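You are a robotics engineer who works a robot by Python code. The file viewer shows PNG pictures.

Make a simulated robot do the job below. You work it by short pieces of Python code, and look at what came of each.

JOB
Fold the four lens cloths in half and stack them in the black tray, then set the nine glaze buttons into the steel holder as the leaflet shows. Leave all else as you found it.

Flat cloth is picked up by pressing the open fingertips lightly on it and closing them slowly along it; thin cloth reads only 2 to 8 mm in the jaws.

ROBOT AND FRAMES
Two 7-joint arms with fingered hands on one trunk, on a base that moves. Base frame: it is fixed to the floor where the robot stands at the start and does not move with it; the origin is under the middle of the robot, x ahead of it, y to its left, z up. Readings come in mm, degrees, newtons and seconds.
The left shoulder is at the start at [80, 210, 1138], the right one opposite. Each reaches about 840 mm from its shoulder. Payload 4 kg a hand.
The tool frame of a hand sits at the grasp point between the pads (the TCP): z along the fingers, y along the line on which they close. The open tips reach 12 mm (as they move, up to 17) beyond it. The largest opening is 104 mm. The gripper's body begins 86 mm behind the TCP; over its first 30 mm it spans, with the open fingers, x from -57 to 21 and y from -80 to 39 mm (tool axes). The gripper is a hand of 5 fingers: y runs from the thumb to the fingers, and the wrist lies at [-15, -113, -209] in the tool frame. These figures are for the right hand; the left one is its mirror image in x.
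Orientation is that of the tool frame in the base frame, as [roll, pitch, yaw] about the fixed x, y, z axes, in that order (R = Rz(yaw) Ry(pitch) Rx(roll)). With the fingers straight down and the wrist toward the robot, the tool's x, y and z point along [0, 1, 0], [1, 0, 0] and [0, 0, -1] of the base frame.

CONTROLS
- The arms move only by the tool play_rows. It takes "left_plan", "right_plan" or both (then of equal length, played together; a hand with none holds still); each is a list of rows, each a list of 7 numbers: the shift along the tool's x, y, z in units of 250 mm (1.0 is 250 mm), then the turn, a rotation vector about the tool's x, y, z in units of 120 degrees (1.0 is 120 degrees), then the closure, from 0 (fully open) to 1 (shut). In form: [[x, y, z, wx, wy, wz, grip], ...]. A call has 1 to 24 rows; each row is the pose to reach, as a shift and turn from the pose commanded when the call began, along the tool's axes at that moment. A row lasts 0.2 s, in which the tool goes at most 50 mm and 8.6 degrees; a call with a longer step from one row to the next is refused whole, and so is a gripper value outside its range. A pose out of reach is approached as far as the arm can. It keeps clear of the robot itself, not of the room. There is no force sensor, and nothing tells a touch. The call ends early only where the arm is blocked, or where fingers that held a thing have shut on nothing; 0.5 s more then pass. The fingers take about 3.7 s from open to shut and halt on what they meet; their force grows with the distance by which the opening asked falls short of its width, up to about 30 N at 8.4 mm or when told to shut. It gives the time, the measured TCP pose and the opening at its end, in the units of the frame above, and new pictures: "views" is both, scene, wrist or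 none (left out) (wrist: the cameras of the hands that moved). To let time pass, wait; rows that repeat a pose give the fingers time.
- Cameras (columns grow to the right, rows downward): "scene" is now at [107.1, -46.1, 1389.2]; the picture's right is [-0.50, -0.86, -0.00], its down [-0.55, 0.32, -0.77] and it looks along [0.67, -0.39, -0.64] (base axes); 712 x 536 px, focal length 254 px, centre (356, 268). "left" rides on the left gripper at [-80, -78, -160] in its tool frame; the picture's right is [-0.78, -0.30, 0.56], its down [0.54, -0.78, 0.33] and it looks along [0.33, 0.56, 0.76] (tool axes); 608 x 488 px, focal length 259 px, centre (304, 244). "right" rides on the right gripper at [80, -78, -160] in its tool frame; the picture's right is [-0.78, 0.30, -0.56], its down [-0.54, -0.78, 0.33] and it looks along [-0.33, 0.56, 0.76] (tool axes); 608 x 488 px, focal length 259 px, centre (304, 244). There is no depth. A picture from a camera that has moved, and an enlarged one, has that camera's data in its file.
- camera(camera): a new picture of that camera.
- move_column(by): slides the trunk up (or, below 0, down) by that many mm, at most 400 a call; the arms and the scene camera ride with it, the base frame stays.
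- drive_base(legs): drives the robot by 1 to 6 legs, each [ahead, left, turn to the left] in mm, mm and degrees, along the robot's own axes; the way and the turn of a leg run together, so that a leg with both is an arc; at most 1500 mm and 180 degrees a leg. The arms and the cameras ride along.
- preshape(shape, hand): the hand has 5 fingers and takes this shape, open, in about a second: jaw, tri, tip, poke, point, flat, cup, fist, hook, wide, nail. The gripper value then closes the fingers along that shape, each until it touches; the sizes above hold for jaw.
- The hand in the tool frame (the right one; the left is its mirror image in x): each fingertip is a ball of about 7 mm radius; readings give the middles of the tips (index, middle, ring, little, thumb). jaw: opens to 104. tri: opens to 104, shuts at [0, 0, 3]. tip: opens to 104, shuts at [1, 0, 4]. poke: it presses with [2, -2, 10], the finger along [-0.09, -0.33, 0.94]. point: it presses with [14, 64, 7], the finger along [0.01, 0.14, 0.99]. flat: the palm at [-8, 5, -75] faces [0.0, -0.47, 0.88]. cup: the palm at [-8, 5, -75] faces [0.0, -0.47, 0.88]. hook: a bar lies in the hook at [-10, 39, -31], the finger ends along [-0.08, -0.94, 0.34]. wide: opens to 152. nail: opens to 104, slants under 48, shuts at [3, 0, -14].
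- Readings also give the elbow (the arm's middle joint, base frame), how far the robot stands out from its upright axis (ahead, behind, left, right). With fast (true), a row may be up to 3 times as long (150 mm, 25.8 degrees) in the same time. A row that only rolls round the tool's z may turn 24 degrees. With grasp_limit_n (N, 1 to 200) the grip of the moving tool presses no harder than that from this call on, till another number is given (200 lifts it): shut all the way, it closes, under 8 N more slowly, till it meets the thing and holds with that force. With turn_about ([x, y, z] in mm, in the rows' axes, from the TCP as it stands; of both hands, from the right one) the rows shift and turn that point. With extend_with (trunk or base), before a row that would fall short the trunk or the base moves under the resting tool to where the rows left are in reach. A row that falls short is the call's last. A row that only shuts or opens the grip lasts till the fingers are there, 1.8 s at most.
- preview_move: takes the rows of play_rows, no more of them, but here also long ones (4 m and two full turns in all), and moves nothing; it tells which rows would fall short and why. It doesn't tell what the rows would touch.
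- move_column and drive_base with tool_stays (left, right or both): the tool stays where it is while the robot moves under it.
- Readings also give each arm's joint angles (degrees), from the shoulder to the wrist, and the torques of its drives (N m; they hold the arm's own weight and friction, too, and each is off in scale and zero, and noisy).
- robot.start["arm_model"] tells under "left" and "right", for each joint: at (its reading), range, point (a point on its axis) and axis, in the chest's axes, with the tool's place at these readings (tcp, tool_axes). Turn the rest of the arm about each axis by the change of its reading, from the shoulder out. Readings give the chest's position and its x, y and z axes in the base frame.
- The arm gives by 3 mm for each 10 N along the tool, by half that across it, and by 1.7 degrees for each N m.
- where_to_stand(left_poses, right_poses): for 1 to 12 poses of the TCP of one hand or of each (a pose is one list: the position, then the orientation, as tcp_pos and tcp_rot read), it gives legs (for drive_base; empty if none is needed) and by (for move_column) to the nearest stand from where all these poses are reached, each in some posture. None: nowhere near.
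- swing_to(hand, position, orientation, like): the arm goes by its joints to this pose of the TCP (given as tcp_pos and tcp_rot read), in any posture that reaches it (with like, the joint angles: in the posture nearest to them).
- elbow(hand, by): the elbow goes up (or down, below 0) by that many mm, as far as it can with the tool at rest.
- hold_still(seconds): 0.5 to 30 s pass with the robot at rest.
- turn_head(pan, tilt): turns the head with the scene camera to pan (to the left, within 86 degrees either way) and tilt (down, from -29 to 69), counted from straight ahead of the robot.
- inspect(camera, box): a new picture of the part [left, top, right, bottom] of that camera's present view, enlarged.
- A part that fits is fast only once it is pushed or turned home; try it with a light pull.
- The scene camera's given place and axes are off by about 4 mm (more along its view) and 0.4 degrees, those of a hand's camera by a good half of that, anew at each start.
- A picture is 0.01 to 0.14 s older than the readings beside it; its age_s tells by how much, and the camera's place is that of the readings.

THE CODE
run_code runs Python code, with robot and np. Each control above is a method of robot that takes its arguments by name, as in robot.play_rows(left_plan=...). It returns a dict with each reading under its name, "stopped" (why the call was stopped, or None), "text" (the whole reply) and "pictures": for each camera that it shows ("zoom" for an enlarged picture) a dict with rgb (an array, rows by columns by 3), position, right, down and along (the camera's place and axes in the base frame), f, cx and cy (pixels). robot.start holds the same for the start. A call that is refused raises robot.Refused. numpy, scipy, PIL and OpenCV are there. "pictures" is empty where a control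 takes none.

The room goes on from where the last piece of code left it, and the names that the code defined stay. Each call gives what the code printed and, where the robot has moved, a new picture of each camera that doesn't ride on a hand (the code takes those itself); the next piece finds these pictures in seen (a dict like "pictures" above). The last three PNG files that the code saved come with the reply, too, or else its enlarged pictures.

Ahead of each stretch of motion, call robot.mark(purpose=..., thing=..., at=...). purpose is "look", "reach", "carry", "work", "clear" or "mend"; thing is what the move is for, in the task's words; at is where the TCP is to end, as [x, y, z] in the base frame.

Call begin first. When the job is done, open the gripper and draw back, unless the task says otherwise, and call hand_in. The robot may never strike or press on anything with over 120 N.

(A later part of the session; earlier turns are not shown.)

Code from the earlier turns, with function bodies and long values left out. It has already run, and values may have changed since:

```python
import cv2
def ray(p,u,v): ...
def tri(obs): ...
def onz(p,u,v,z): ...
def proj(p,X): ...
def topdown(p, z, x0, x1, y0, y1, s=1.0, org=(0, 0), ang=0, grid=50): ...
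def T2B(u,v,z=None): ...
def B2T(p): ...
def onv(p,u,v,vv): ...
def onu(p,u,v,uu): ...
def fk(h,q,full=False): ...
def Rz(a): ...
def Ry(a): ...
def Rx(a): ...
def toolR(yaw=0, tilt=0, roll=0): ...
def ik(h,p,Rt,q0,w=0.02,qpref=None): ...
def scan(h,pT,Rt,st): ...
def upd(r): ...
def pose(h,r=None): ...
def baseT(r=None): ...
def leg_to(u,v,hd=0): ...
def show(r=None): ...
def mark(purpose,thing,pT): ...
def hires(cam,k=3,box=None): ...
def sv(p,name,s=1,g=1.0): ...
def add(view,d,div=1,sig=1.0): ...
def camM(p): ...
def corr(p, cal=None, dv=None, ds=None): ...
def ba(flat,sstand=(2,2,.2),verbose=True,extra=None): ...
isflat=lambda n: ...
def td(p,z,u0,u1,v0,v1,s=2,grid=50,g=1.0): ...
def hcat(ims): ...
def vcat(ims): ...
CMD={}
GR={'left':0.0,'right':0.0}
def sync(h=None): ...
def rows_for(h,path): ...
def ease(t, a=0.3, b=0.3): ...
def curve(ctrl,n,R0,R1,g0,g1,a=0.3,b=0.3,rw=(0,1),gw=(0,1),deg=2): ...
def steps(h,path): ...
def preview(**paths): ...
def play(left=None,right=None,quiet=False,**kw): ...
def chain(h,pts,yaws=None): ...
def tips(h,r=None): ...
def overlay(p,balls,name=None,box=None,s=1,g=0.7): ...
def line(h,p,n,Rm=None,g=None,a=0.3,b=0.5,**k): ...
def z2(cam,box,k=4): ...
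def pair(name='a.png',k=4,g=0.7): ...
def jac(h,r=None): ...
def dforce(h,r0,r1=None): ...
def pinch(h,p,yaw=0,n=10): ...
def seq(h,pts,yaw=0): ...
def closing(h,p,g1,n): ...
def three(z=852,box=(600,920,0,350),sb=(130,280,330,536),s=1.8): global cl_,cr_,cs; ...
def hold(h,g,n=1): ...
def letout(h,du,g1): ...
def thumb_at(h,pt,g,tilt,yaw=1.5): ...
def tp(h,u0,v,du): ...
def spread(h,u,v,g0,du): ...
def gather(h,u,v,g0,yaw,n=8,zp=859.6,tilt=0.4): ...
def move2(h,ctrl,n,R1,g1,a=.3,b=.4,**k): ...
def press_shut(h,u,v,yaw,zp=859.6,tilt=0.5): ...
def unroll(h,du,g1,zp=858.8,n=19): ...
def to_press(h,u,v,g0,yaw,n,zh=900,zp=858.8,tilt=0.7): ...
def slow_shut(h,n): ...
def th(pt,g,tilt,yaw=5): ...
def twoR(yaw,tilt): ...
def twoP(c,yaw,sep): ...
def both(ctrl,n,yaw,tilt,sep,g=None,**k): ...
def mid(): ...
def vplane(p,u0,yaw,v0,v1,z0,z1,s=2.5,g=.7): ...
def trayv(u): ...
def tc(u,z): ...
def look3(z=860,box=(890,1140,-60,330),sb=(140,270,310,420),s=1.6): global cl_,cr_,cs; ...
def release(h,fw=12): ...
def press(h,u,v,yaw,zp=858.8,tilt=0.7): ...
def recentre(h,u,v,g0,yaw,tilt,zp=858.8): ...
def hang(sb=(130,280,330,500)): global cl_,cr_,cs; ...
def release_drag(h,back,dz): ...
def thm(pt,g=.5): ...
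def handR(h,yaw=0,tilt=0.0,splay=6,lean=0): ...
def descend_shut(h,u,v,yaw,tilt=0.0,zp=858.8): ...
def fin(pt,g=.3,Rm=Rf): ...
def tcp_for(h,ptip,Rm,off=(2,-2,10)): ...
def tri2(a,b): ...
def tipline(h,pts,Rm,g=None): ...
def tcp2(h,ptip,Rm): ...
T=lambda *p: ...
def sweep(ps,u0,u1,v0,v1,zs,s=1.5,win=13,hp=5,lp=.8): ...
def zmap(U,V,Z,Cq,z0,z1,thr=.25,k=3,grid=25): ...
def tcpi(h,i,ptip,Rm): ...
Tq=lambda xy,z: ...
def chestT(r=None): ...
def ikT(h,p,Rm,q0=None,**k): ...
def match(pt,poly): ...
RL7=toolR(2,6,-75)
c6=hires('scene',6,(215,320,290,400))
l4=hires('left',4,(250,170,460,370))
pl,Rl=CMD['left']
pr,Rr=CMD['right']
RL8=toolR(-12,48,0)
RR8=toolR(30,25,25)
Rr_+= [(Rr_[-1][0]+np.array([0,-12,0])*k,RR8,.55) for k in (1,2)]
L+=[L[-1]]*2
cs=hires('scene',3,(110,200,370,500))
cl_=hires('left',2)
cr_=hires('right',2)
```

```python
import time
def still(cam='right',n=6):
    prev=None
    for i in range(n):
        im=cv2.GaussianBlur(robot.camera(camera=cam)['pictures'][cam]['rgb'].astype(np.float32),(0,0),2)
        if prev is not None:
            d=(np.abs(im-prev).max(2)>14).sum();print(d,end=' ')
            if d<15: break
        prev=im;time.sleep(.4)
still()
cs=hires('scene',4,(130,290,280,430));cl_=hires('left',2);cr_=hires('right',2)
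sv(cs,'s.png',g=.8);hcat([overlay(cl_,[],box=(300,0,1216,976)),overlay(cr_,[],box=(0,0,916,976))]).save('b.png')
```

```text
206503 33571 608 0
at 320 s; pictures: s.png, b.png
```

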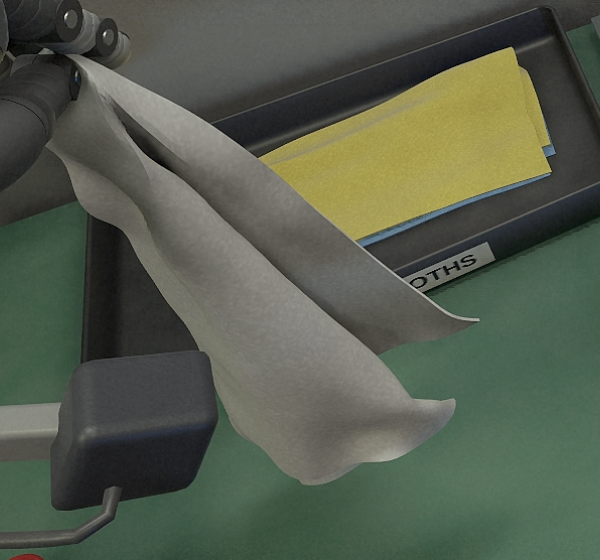

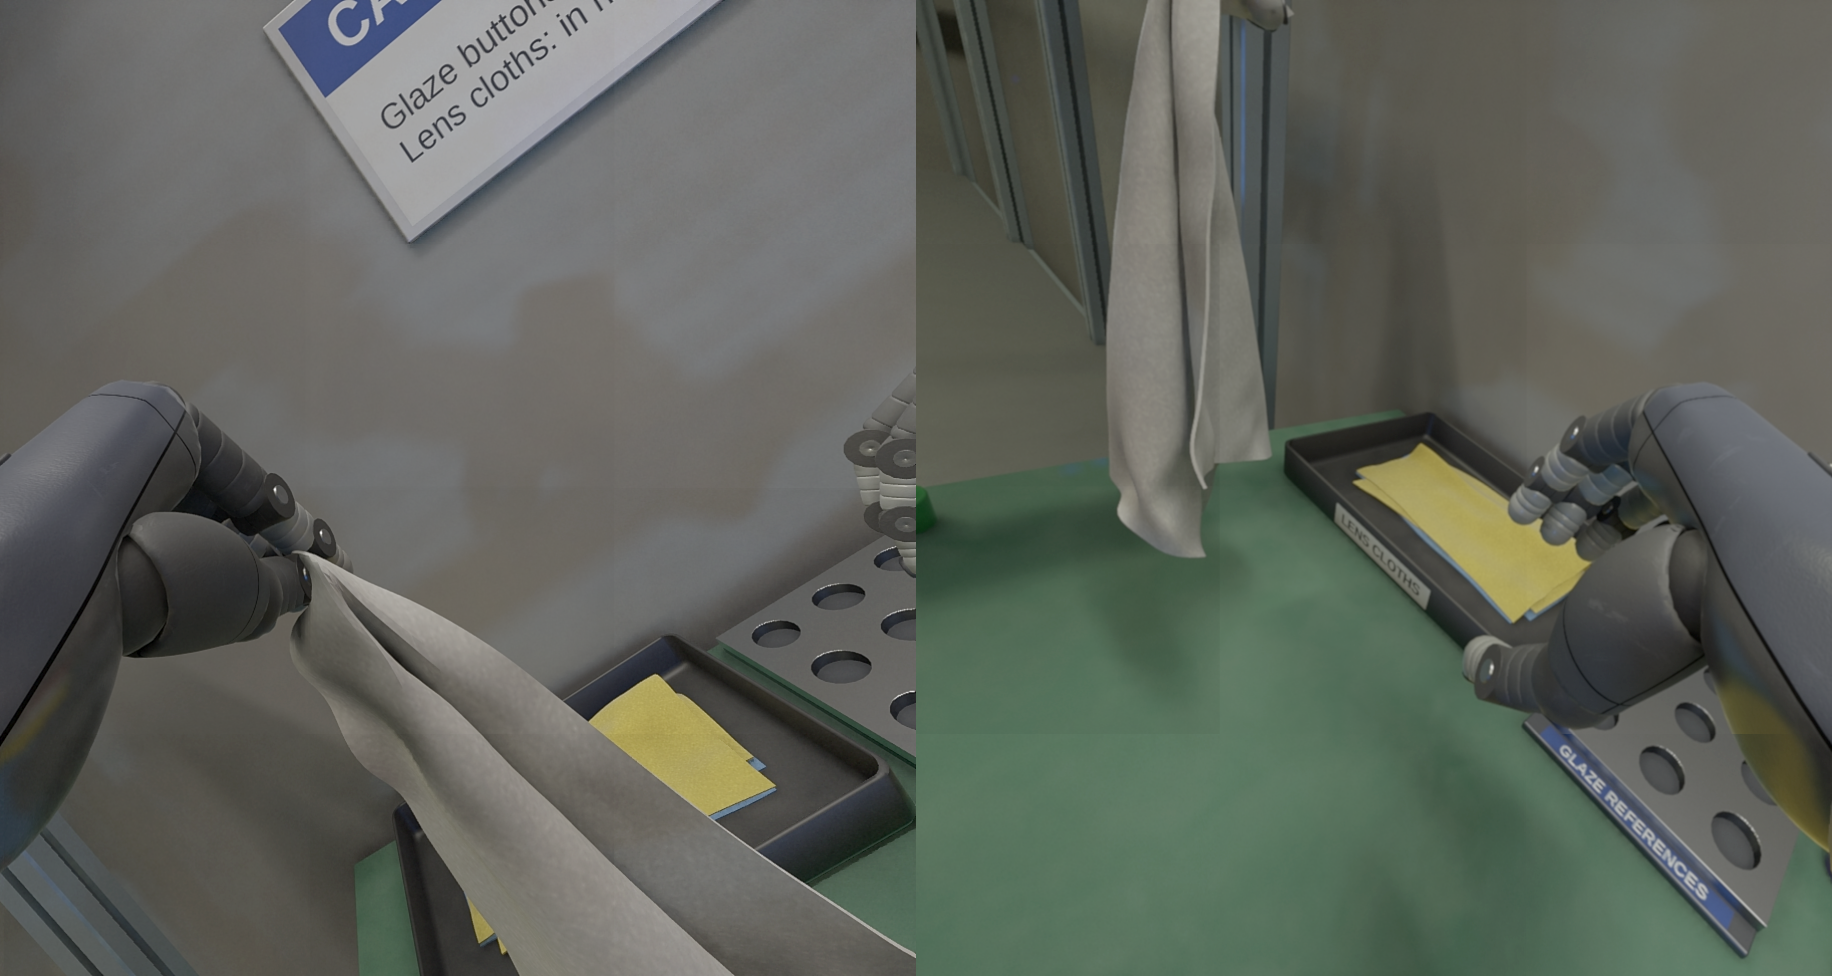

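```python
qs,qr=corr(cs),corr(cr_)
X,e=tri([(qs,479,321),(qr,1206-916,489)]);print(X,e,np.linalg.norm(X-pose('left')[0]))
X2,e=tri([(qs,455,401),(qr,1205-916,556)]);print(X2,e,np.linalg.norm(X2-pose('left')[0]))
def match2(q1,pt,q2,poly):
    best=None
    for a,b in zip(poly[:-1],poly[1:]):
        for t in np.linspace(0,1,30):
            s=np.array(a)*(1-t)+np.array(b)*t;x,e=tri([(q1,*pt),(q2,*s)])
            if best is None or e[0]<best[1]: best=(x.round(1),e[0])
    return best
poly=[(1206-916,489),(1196-916,470),(1193-916,445),(1202-916,410),(1203-916,330),(1209-916,230),(1215-916,140)]
for pt in [(455,316),(430,297),(400,274),(350,236)]: print(match2(qs,pt,qr,poly))
for yw,tl,ln in [(0,10,60),(10,10,60),(20,10,55),(30,15,50)]:
    q,e,pts=ikT('right',X+[0,12,10],toolR(yw,tl,ln));print((yw,tl,ln),q.round(0),round(e,1),'elbow',pts[3].round(0),'wrist',pts[5].round(0))
```

```text
[ 756.1   62.7 1036.9] [0.1, 0.1] 197.79842012269958
[764.1  90.3 971.2] [1.1, 1.1] 246.33458935478197
(array([ 755.2,   70.4, 1049.4]), 0.0)
(array([ 760.4,   76.8, 1063.1]), 0.0)
(array([ 764.6,   83.7, 1081.3]), 0.0)
(array([ 770.9,   94.4, 1110. ]), 0.0)
(0, 10, 60) [ 60.  -5. -68. 124.  38. -62.  25.] 0.0 elbow [ 387. -141.  941.] wrist [ 629. -114. 1117.]
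(10, 10, 60) [ 63.  13. -74. 118.  56. -59.  27.] 0.0 elbow [ 434. -224.  946.] wrist [ 663. -133. 1117.]
(20, 10, 55) [ 56.  28. -71. 114.  67. -59.  26.] 0.0 elbow [ 485. -281.  971.] wrist [ 695. -139. 1133.]
(30, 15, 50) [ 53.  34. -70. 109.  78. -58.  13.] 0.0 elbow [ 509. -300.  988.] wrist [ 719. -143. 1136.]
at 320 s; pictures: none, as the robot has not moved
```

```python
print(proj(qr,np.array([[810,150,880.],[810,150,970.],[810,150,1205]])), proj(qs,np.array([[810,150,880.],[810,150,970.]])))
A=hires('left',6,(260,240,400,400));B=hires('right',4,(60,0,220,310));Cc=hires('scene',6,(130,290,260,420))
hcat([overlay(A,[]),overlay(Cc,[])]).save('zoom1.png');overlay(B,[]).save('zoom2.png')
```

```text
[[324.7 578.6]
 [325.1 478.4]
 [326.8   4.7]] [[375.5 452.6]
 [318.7 376.8]]
at 320 s; pictures: zoom1.png, zoom2.png
```

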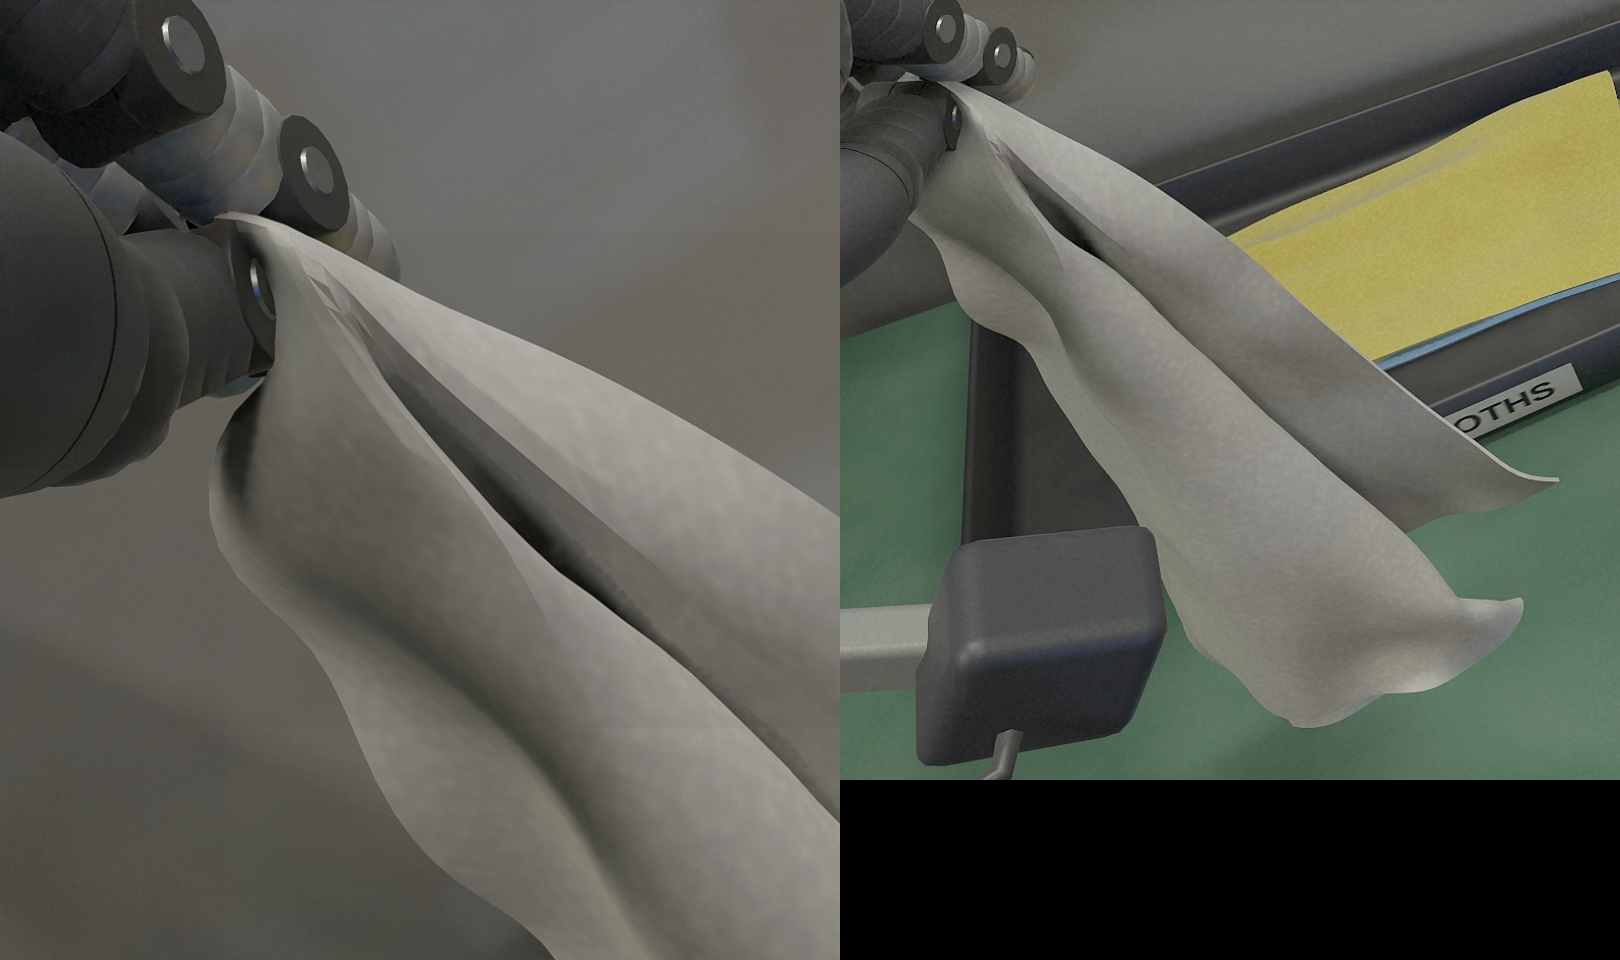

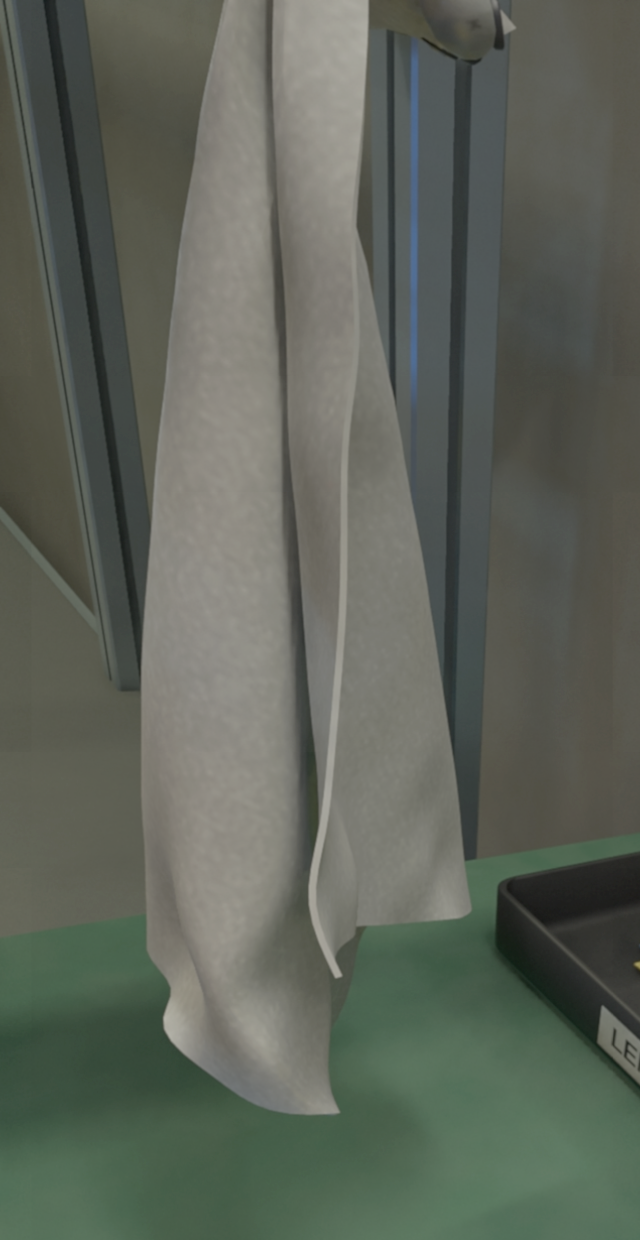

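```python
sync('right');pr,Rr=CMD['right']
RR9=toolR(4,6,42)
Rr_=curve([pr,(765,-30,1058),(756,30,1050),(761,78,1045)],13,Rr,RR9,GR['right'],.6,.3,.4,rw=(0,.7))
print(ikT('right',*Rr_[-1][:2]))
pv=preview(right=Rr_)
if 'every row is in reach' in pv['text']:
    mark('mend','white lens cloth',Rr_[-1][0])
    r=play(right=Rr_);print(tips('right').round(0))
    c6=hires('scene',6,(190,320,300,430));l4=hires('right',4,(150,170,360,370))
    hcat([overlay(c6,[]),overlay(l4,[])]).save('zoom1.png')
```

```text
(array([ 39.2,  27.1, -65.7, 124.4,  27.6, -73.1,  56.7]), np.float64(0.028630139169074864), array([[ 420.4, -160.1, 1309. ],
       [ 420.4, -160.2, 1239. ],
       [ 453.1, -184.9, 1158.9],
       [ 512.6, -252.8,  968.2],
       [ 544.1, -198.9, 1043.9],
       [ 643.9,  -81.8, 1177.8],
       [ 687.4,  -41.3, 1140.9]]))
{'right': array([16. ,  4.3])} every row is in reach
right fingertips at the last pose, as now bent (base frame): [[768.0, -211.0, 1049.0], [765.0, -223.0, 1038.0], [761.0, -238.0, 1030.0], [758.0, -257.0, 1029.0], [708.0, -197.0, 1040.0]]
t 323.4 stopped None base [330.8  43.6   2.1] chest z 1238.1
left [ 811.6  150.9 1205.2] rot [ -5.  -48.1 -11.6] gap 0.0 elbow [ 445.1  -23.1 1144. ] q [-80.1, 72.6, 74.9, 135.9, -11.7, -71.2, -64.2]
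    tips [[-6.8, 2.2, 4.4], [13.7, 4.1, 6.0], [27.5, -0.1, -0.5], [42.2, 2.1, -12.8], [4.2, 3.0, 1.9]] tq [0.39, 11.11, -3.43, 0.63, 1.45, 0.66, 0.08]
right [ 762.1   78.7 1044.4] rot [41.9 -4.3  5.7] gap 42.8 elbow [ 526.5 -273.7  981. ] q [42.0, 32.2, -71.6, 124.6, 27.8, -71.3, 62.6]
    tips [[6.5, 28.3, 4.0], [-10.5, 27.9, 4.3], [-27.4, 29.1, -0.1], [-41.9, 30.8, -12.1], [0.0, -28.8, 2.2]] tq [0.68, 3.99, 1.16, 4.38, -0.11, 1.1, -0.2]
right err [ 1.1  0.7 -0.6] [-0.2  0.1 -0.3]
[[ 790.   88. 1049.]
 [ 791.   76. 1037.]
 [ 794.   60. 1029.]
 [ 797.   42. 1029.]
 [ 734.   78. 1040.]]
at 323 s; pictures: scene, zoom1.png
```

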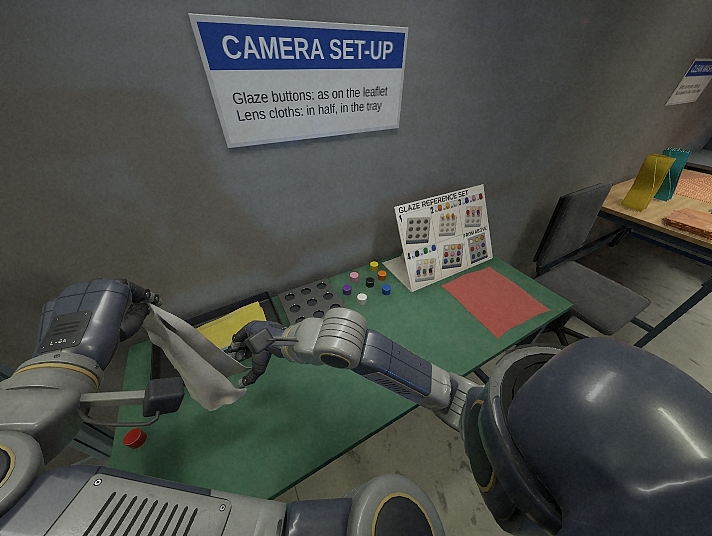

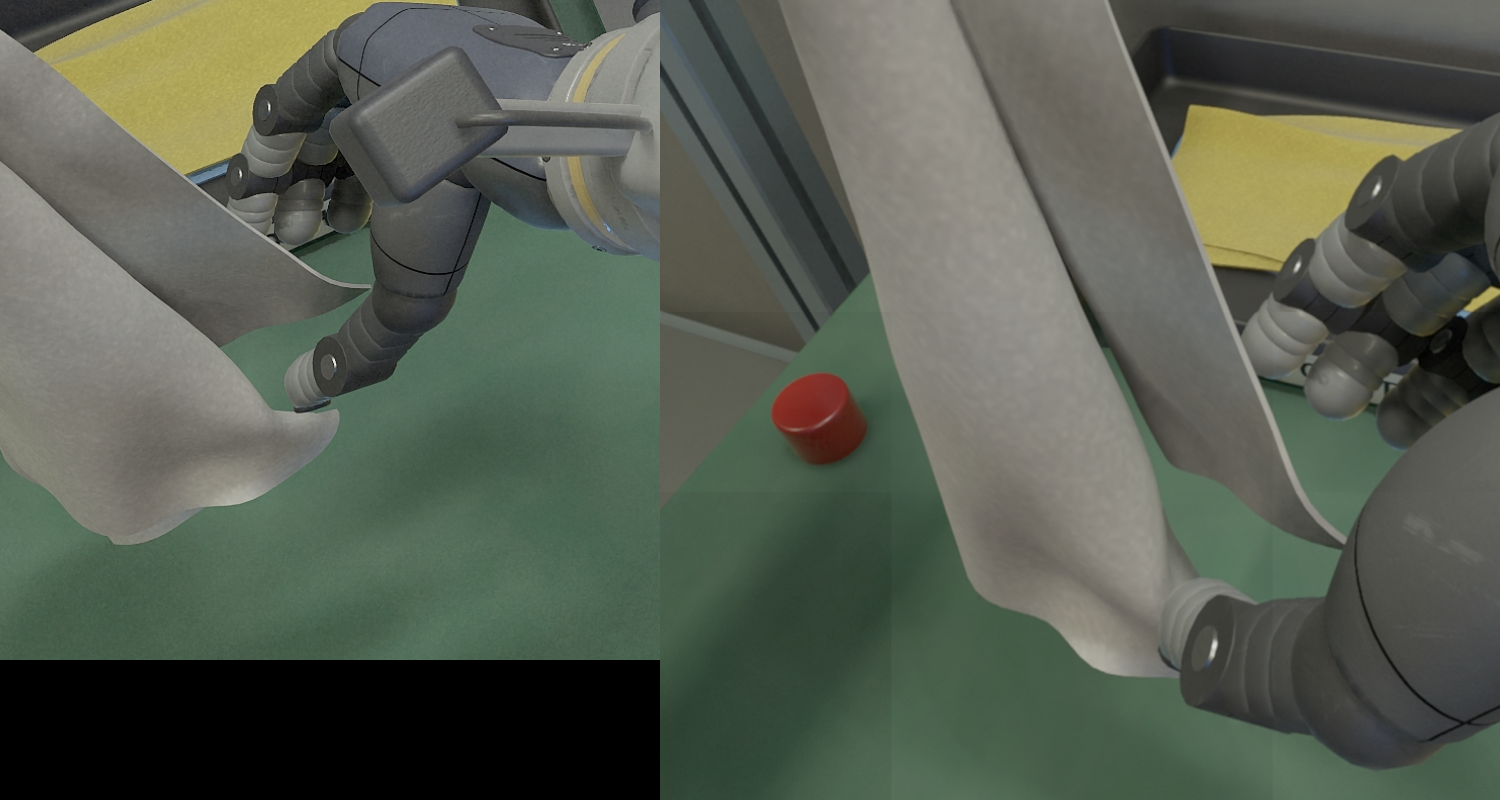

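```python
p=CMD['right'][0]+[0,0,0]
mark('mend','white lens cloth',p)
r=play(right=[(p,RR9,1),(p,RR9,1)]);print(tips('right').round(0))
c6=hires('scene',6,(190,320,300,430));l4=hires('right',4,(150,170,360,370))
hcat([overlay(c6,[]),overlay(l4,[])]).save('zoom1.png')
```

```text
t 326.0 stopped None base [330.8  43.6   2.1] chest z 1238.1
left [ 811.7  150.7 1205.1] rot [ -5.  -48.1 -11.6] gap 0.0 elbow [ 445.1  -23.1 1143. ] q [-80.1, 72.6, 75.0, 135.9, -11.6, -71.2, -64.2]
    tips [[-6.8, 2.2, 4.4], [13.7, 4.1, 6.0], [27.5, -0.1, -0.5], [42.2, 2.1, -12.8], [4.2, 3.0, 1.9]] tq [0.32, 10.77, -3.7, 1.02, 1.59, 0.83, 0.11]
right [ 762.    78.6 1044.8] rot [42.  -4.3  5.8] gap 0.0 elbow [ 526.5 -273.7  981. ] q [42.0, 32.2, -71.6, 124.6, 27.9, -71.3, 62.6]
    tips [[7.5, 2.8, 3.6], [-10.1, 1.8, 3.5], [-27.8, -0.3, 0.4], [-42.3, 0.9, -12.2], [-0.1, -3.6, 3.3]] tq [0.17, 3.8, 1.43, 4.14, -0.16, 0.77, -0.25]
right err [ 1.   0.6 -0.2] [-0.1  0.  -0.2]
[[ 764.   87. 1047.]
 [ 765.   74. 1036.]
 [ 765.   58. 1026.]
 [ 768.   39. 1026.]
 [ 759.   81. 1042.]]
at 327 s; pictures: scene, zoom1.png
```

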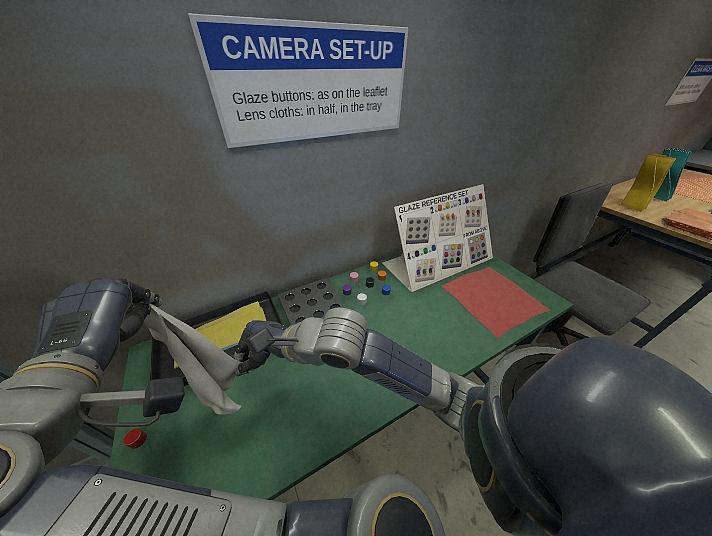

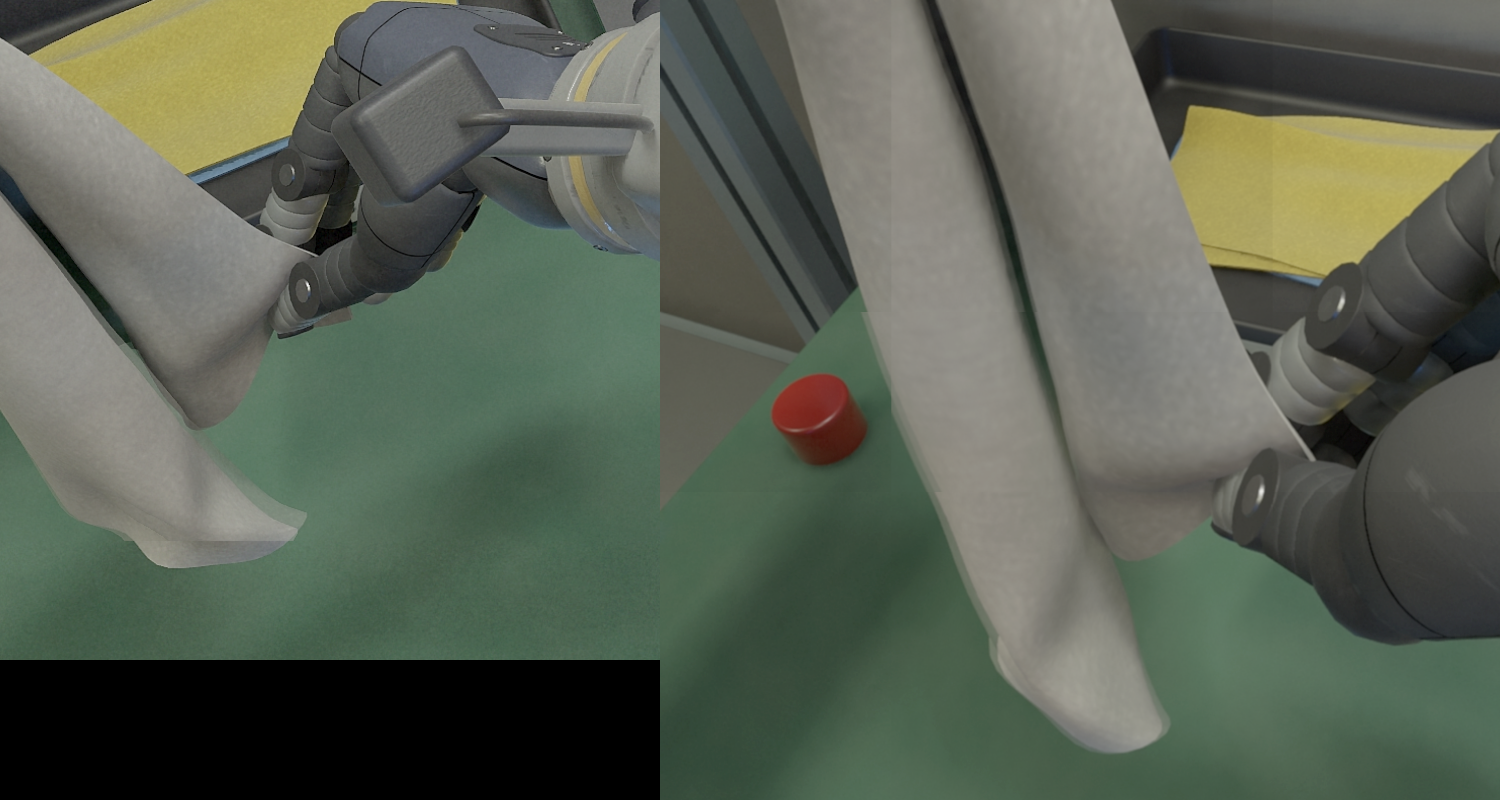

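```python
pl,Rl=CMD['left'];pr,Rr=CMD['right']
RLh=toolR(-6,32,-4);RRh=toolR(10,32,8)
L=curve([pl,(835,200,1175),(846,223,1120)],14,Rl,RLh,1,1,.3,.35)
Rr_=curve([pr,(800,45,1070),(854,33,1120)],14,Rr,RRh,1,1,.3,.35)
print(np.round([np.linalg.norm(a[0]-b[0]) for a,b in zip(L,Rr_)]))
pv=preview(left=L,right=Rr_)
```

```text
[181. 179. 177. 174. 173. 172. 172. 173. 175. 178. 182. 186. 189. 190.]
{'left': array([10.7,  1.4]), 'right': array([11.6,  3.5])} every row is in reach
left fingertips at the last pose, as now bent (base frame): [[868.0, -113.0, 1118.0], [881.0, -96.0, 1117.0], [881.0, -82.0, 1119.0], [885.0, -65.0, 1130.0], [873.0, -103.0, 1120.0]]
right fingertips at the last pose, as now bent (base frame): [[812.0, -278.0, 1119.0], [808.0, -295.0, 1116.0], [803.0, -312.0, 1117.0], [796.0, -327.0, 1126.0], [805.0, -284.0, 1115.0]]
at 327 s; pictures: scene
```

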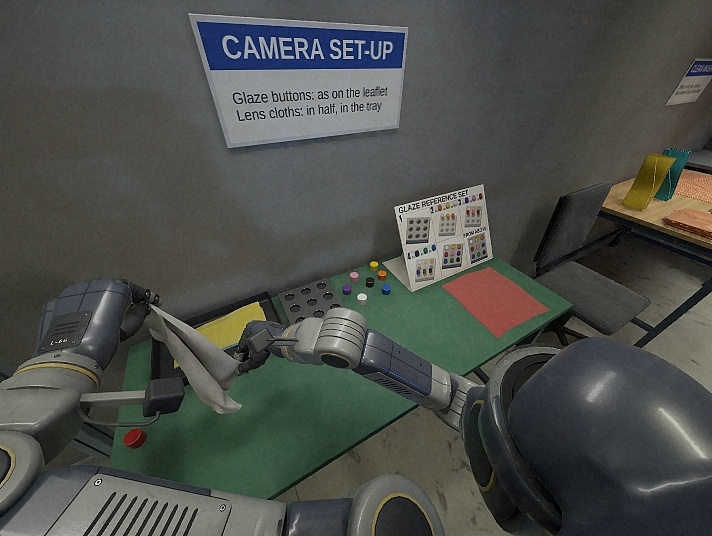

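```python
mark('mend','white lens cloth',(850,128,1120))
r=play(left=L,right=Rr_)
still('scene')
cs=hires('scene',4,(110,270,310,470));cl_=hires('left',2);cr_=hires('right',2)
sv(cs,'s.png',g=.8);hcat([overlay(cl_,[],box=(300,0,1216,976)),overlay(cr_,[],box=(0,0,916,976))]).save('b.png')
```

```text
t 330.2 stopped None base [330.8  43.6   2.1] chest z 1239.0
left [ 845.8  223.4 1119.6] rot [ -5.6 -32.2  -7. ] gap 0.0 elbow [ 539.1    5.7 1150. ] q [-60.3, 73.3, 82.4, 126.1, -14.4, -82.1, -66.3]
    tips [[-6.8, 2.2, 4.4], [13.7, 4.1, 6.0], [27.5, -0.1, -0.5], [42.2, 2.1, -12.8], [4.4, 2.8, 0.4]] tq [0.7, 11.81, -3.9, 2.6, 1.21, 0.98, 0.06]
right [ 854.6   34.3 1119.9] rot [ 10.7 -30.9  11.9] gap 0.0 elbow [ 630.3 -293.8 1070. ] q [30.2, 57.1, -69.3, 120.1, 10.2, -79.8, 57.4]
    tips [[7.5, 2.8, 3.6], [-10.1, 1.8, 3.5], [-27.8, -0.3, 0.4], [-42.3, 0.9, -12.2], [0.2, -2.4, 2.3]] tq [1.06, 7.9, 2.43, 2.36, -1.03, 0.52, -0.2]
left err [-0.2  0.4 -0.4] [-0.1 -0.4 -0.1]
right err [ 0.6  1.3 -0.1] [ 0.2  0.3 -0. ]
222 45 6
at 332 s; pictures: scene, s.png, b.png
```

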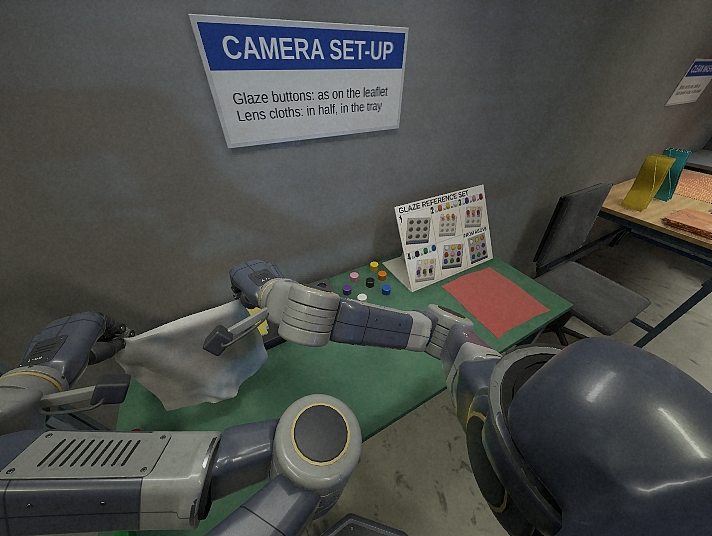

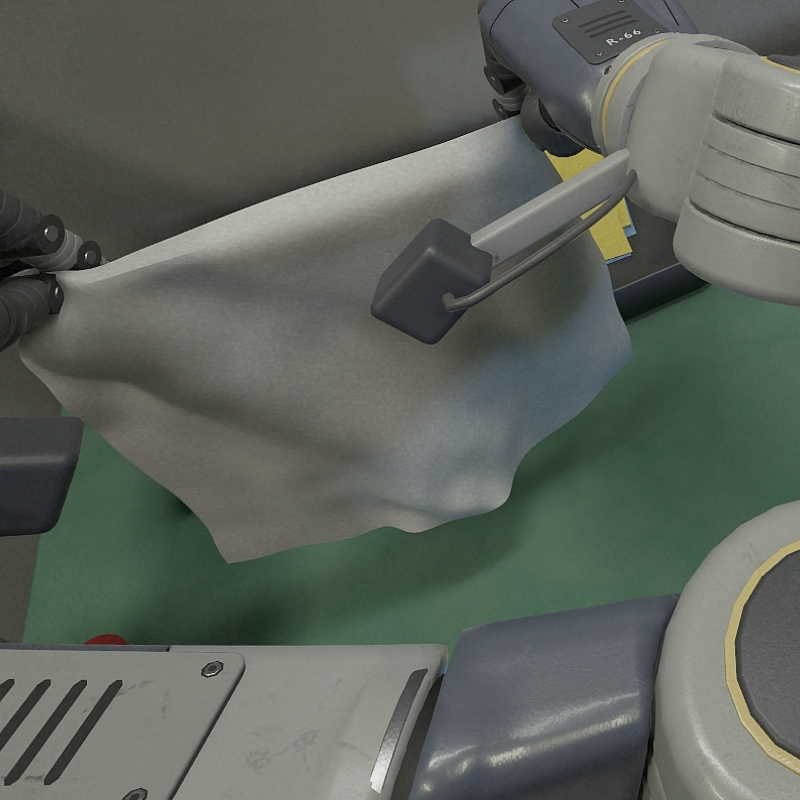

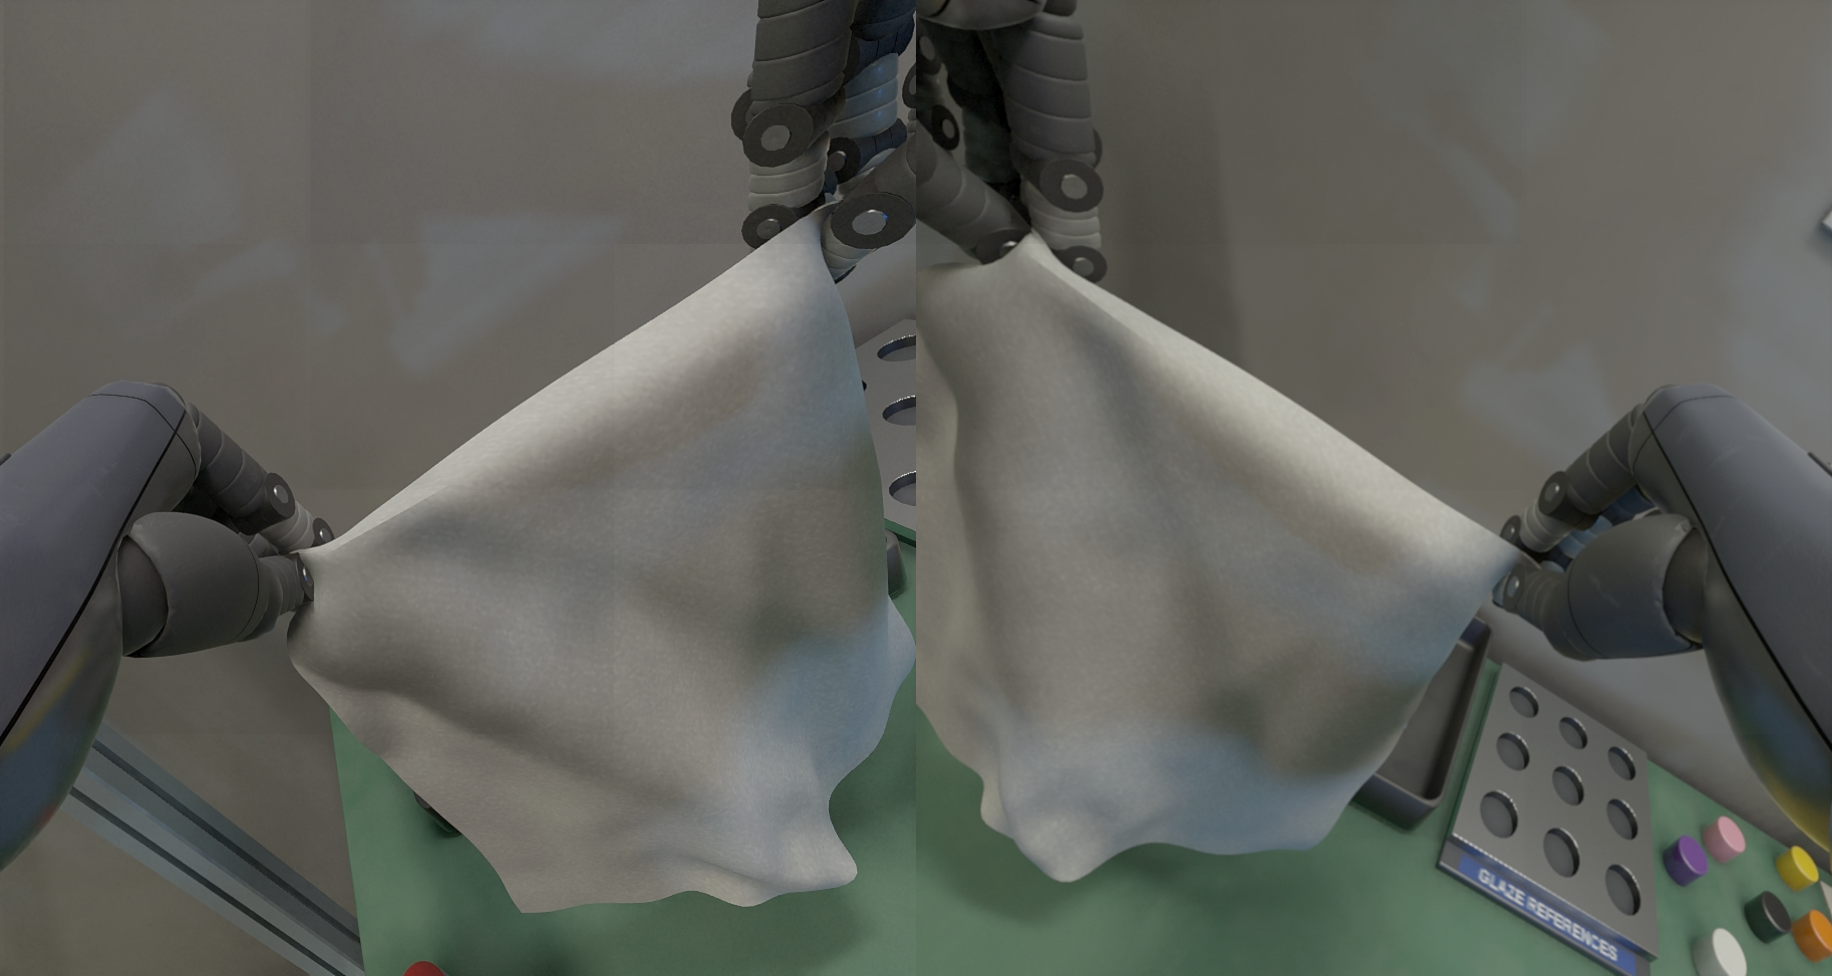

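```python
qs,qr,ql=corr(cs),corr(cr_),corr(cl_)
print('FL',tri([(qs,229,562),(ql,822,912)]))
print('bump',tri([(qs,505,503),(ql,1153,879),(qr,1065-916,880)]))
print('R',tri([(qs,632,360),(qr,1320-916,845)]))
print('b2',tri([(qs,415,532),(ql,1048,906)]))
print('Lkink',tri([(qs,22,355),(ql,588,650)]))
A=hires('left',3,(280,240,608,488));B=hires('right',3,(0,240,330,488))
hcat([overlay(A,[]),overlay(B,[])]).save('zoom1.png')
```

```text
FL (array([822.2, 245.1, 926.4]), [0.7, 0.7])
bump (array([800.9, 119.6, 900.3]), [1.2, 2.0, 0.9])
R (array([857.1,  31.5, 906.2]), [4.2, 4.2])
b2 (array([796.6, 160.3, 920.1]), [0.4, 0.4])
Lkink (array([ 819.8,  237.3, 1121. ]), [0.2, 0.2])
at 332 s; pictures: zoom1.png
```

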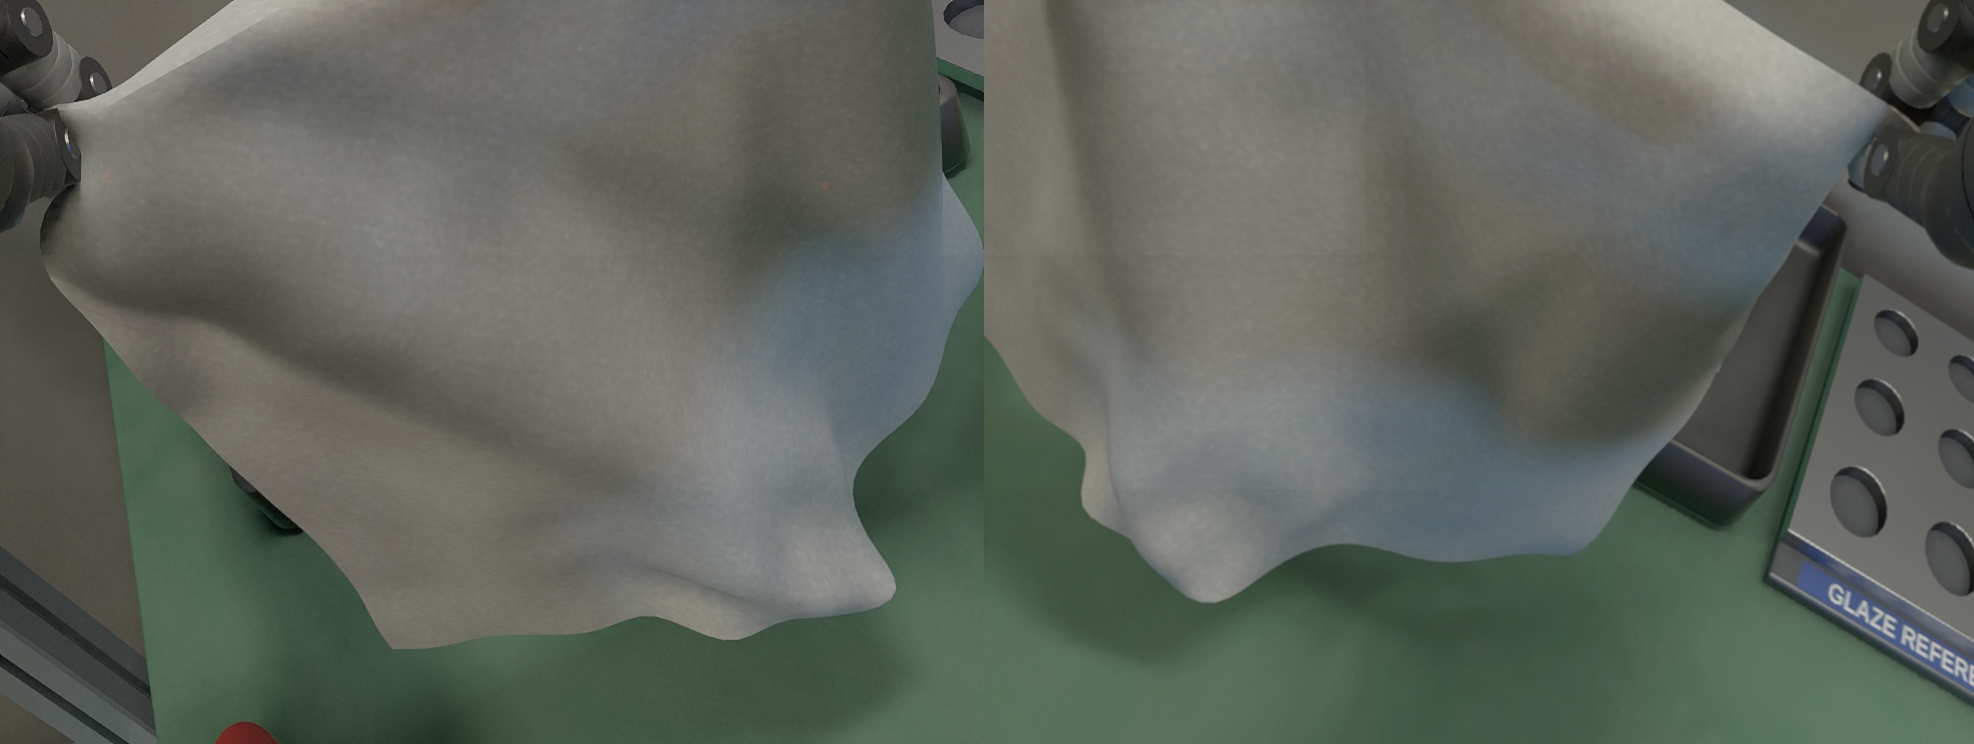

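```python
pl,Rl=CMD['left'];pr,Rr=CMD['right']
def lr(u,zl,zr,sep=190,dv=4):
    c=np.array([u,trayv(u)+dv,0]);e=Rz(2.4)@[0,1,0]
    return c+e*sep/2+[0,0,zl],c-e*sep/2+[0,0,zr]
W=[lr(900,1078,1100,188),lr(975,1055,1080,188),lr(1030,1028,1053,188),lr(1066,1005,1030,188)]
RLh2=toolR(-6,26,-4);RRh2=toolR(10,26,8)
L=curve([pl]+[w[0] for w in W],19,Rl,RLh2,1,1,.25,.4)
Rr_=curve([pr]+[w[1] for w in W],19,Rr,RRh2,1,1,.25,.4)
print(np.round([np.linalg.norm(a[0]-b[0]) for a,b in zip(L,Rr_)]))
pv=preview(left=L,right=Rr_)
if 'every row is in reach' in pv['text']:
    mark('carry','white lens cloth',(L[-1][0]+Rr_[-1][0])/2)
    r=play(left=L,right=Rr_)
    look3(864)
    c=hires('scene',6,(150,270,290,400));overlay(c,[]).save('c.png')
```

```text
[190. 190. 189. 189. 189. 189. 189. 189. 189. 189. 189. 189. 190. 190. 190. 190. 190. 190. 190.]
{'left': array([16.4,  0.4]), 'right': array([15.6,  0.4])} every row is in reach
left fingertips at the last pose, as now bent (base frame): [[1073.0, -183.0, 1004.0], [1085.0, -166.0, 1001.0], [1086.0, -152.0, 1004.0], [1091.0, -135.0, 1016.0], [1078.0, -173.0, 1006.0]]
right fingertips at the last pose, as now bent (base frame): [[1017.0, -347.0, 1028.0], [1013.0, -363.0, 1025.0], [1008.0, -381.0, 1026.0], [1001.0, -395.0, 1036.0], [1010.0, -353.0, 1027.0]]
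t 337.0 stopped None base [330.8  43.6   2.1] chest z 1238.7
left [1062.2  234.1 1005.9] rot [ -5.1 -25.6  -7.1] gap 0.0 elbow [ 636.4   93.9 1143. ] q [-33.5, 71.7, 83.2, 68.0, -15.4, -50.7, -63.0]
    tips [[-6.8, 2.2, 4.4], [13.7, 4.1, 6.0], [27.5, -0.1, -0.5], [42.2, 2.1, -12.8], [4.4, 2.8, 0.4]] tq [0.77, 18.46, -4.25, 4.29, 0.92, 0.82, 0.05]
right [1070.7   46.3 1029.1] rot [  9.9 -25.2  11.5] gap 0.0 elbow [ 678.8 -240.  1108. ] q [15.4, 65.8, -65.6, 63.8, 22.6, -43.3, 46.4]
    tips [[7.5, 2.8, 3.6], [-10.1, 1.8, 3.5], [-27.8, -0.3, 0.4], [-42.3, 0.9, -12.2], [0.2, -2.4, 2.3]] tq [1.43, 13.2, 3.34, 3.8, -0.49, 0.68, -0.25]
left err [0.1 0.  0.9] [ 0.2  0.1 -0.3]
right err [ 0.7  0.  -0.9] [-0.2 -0.  -0.2]
at 337 s; pictures: scene, a.png, b.png, c.png
```

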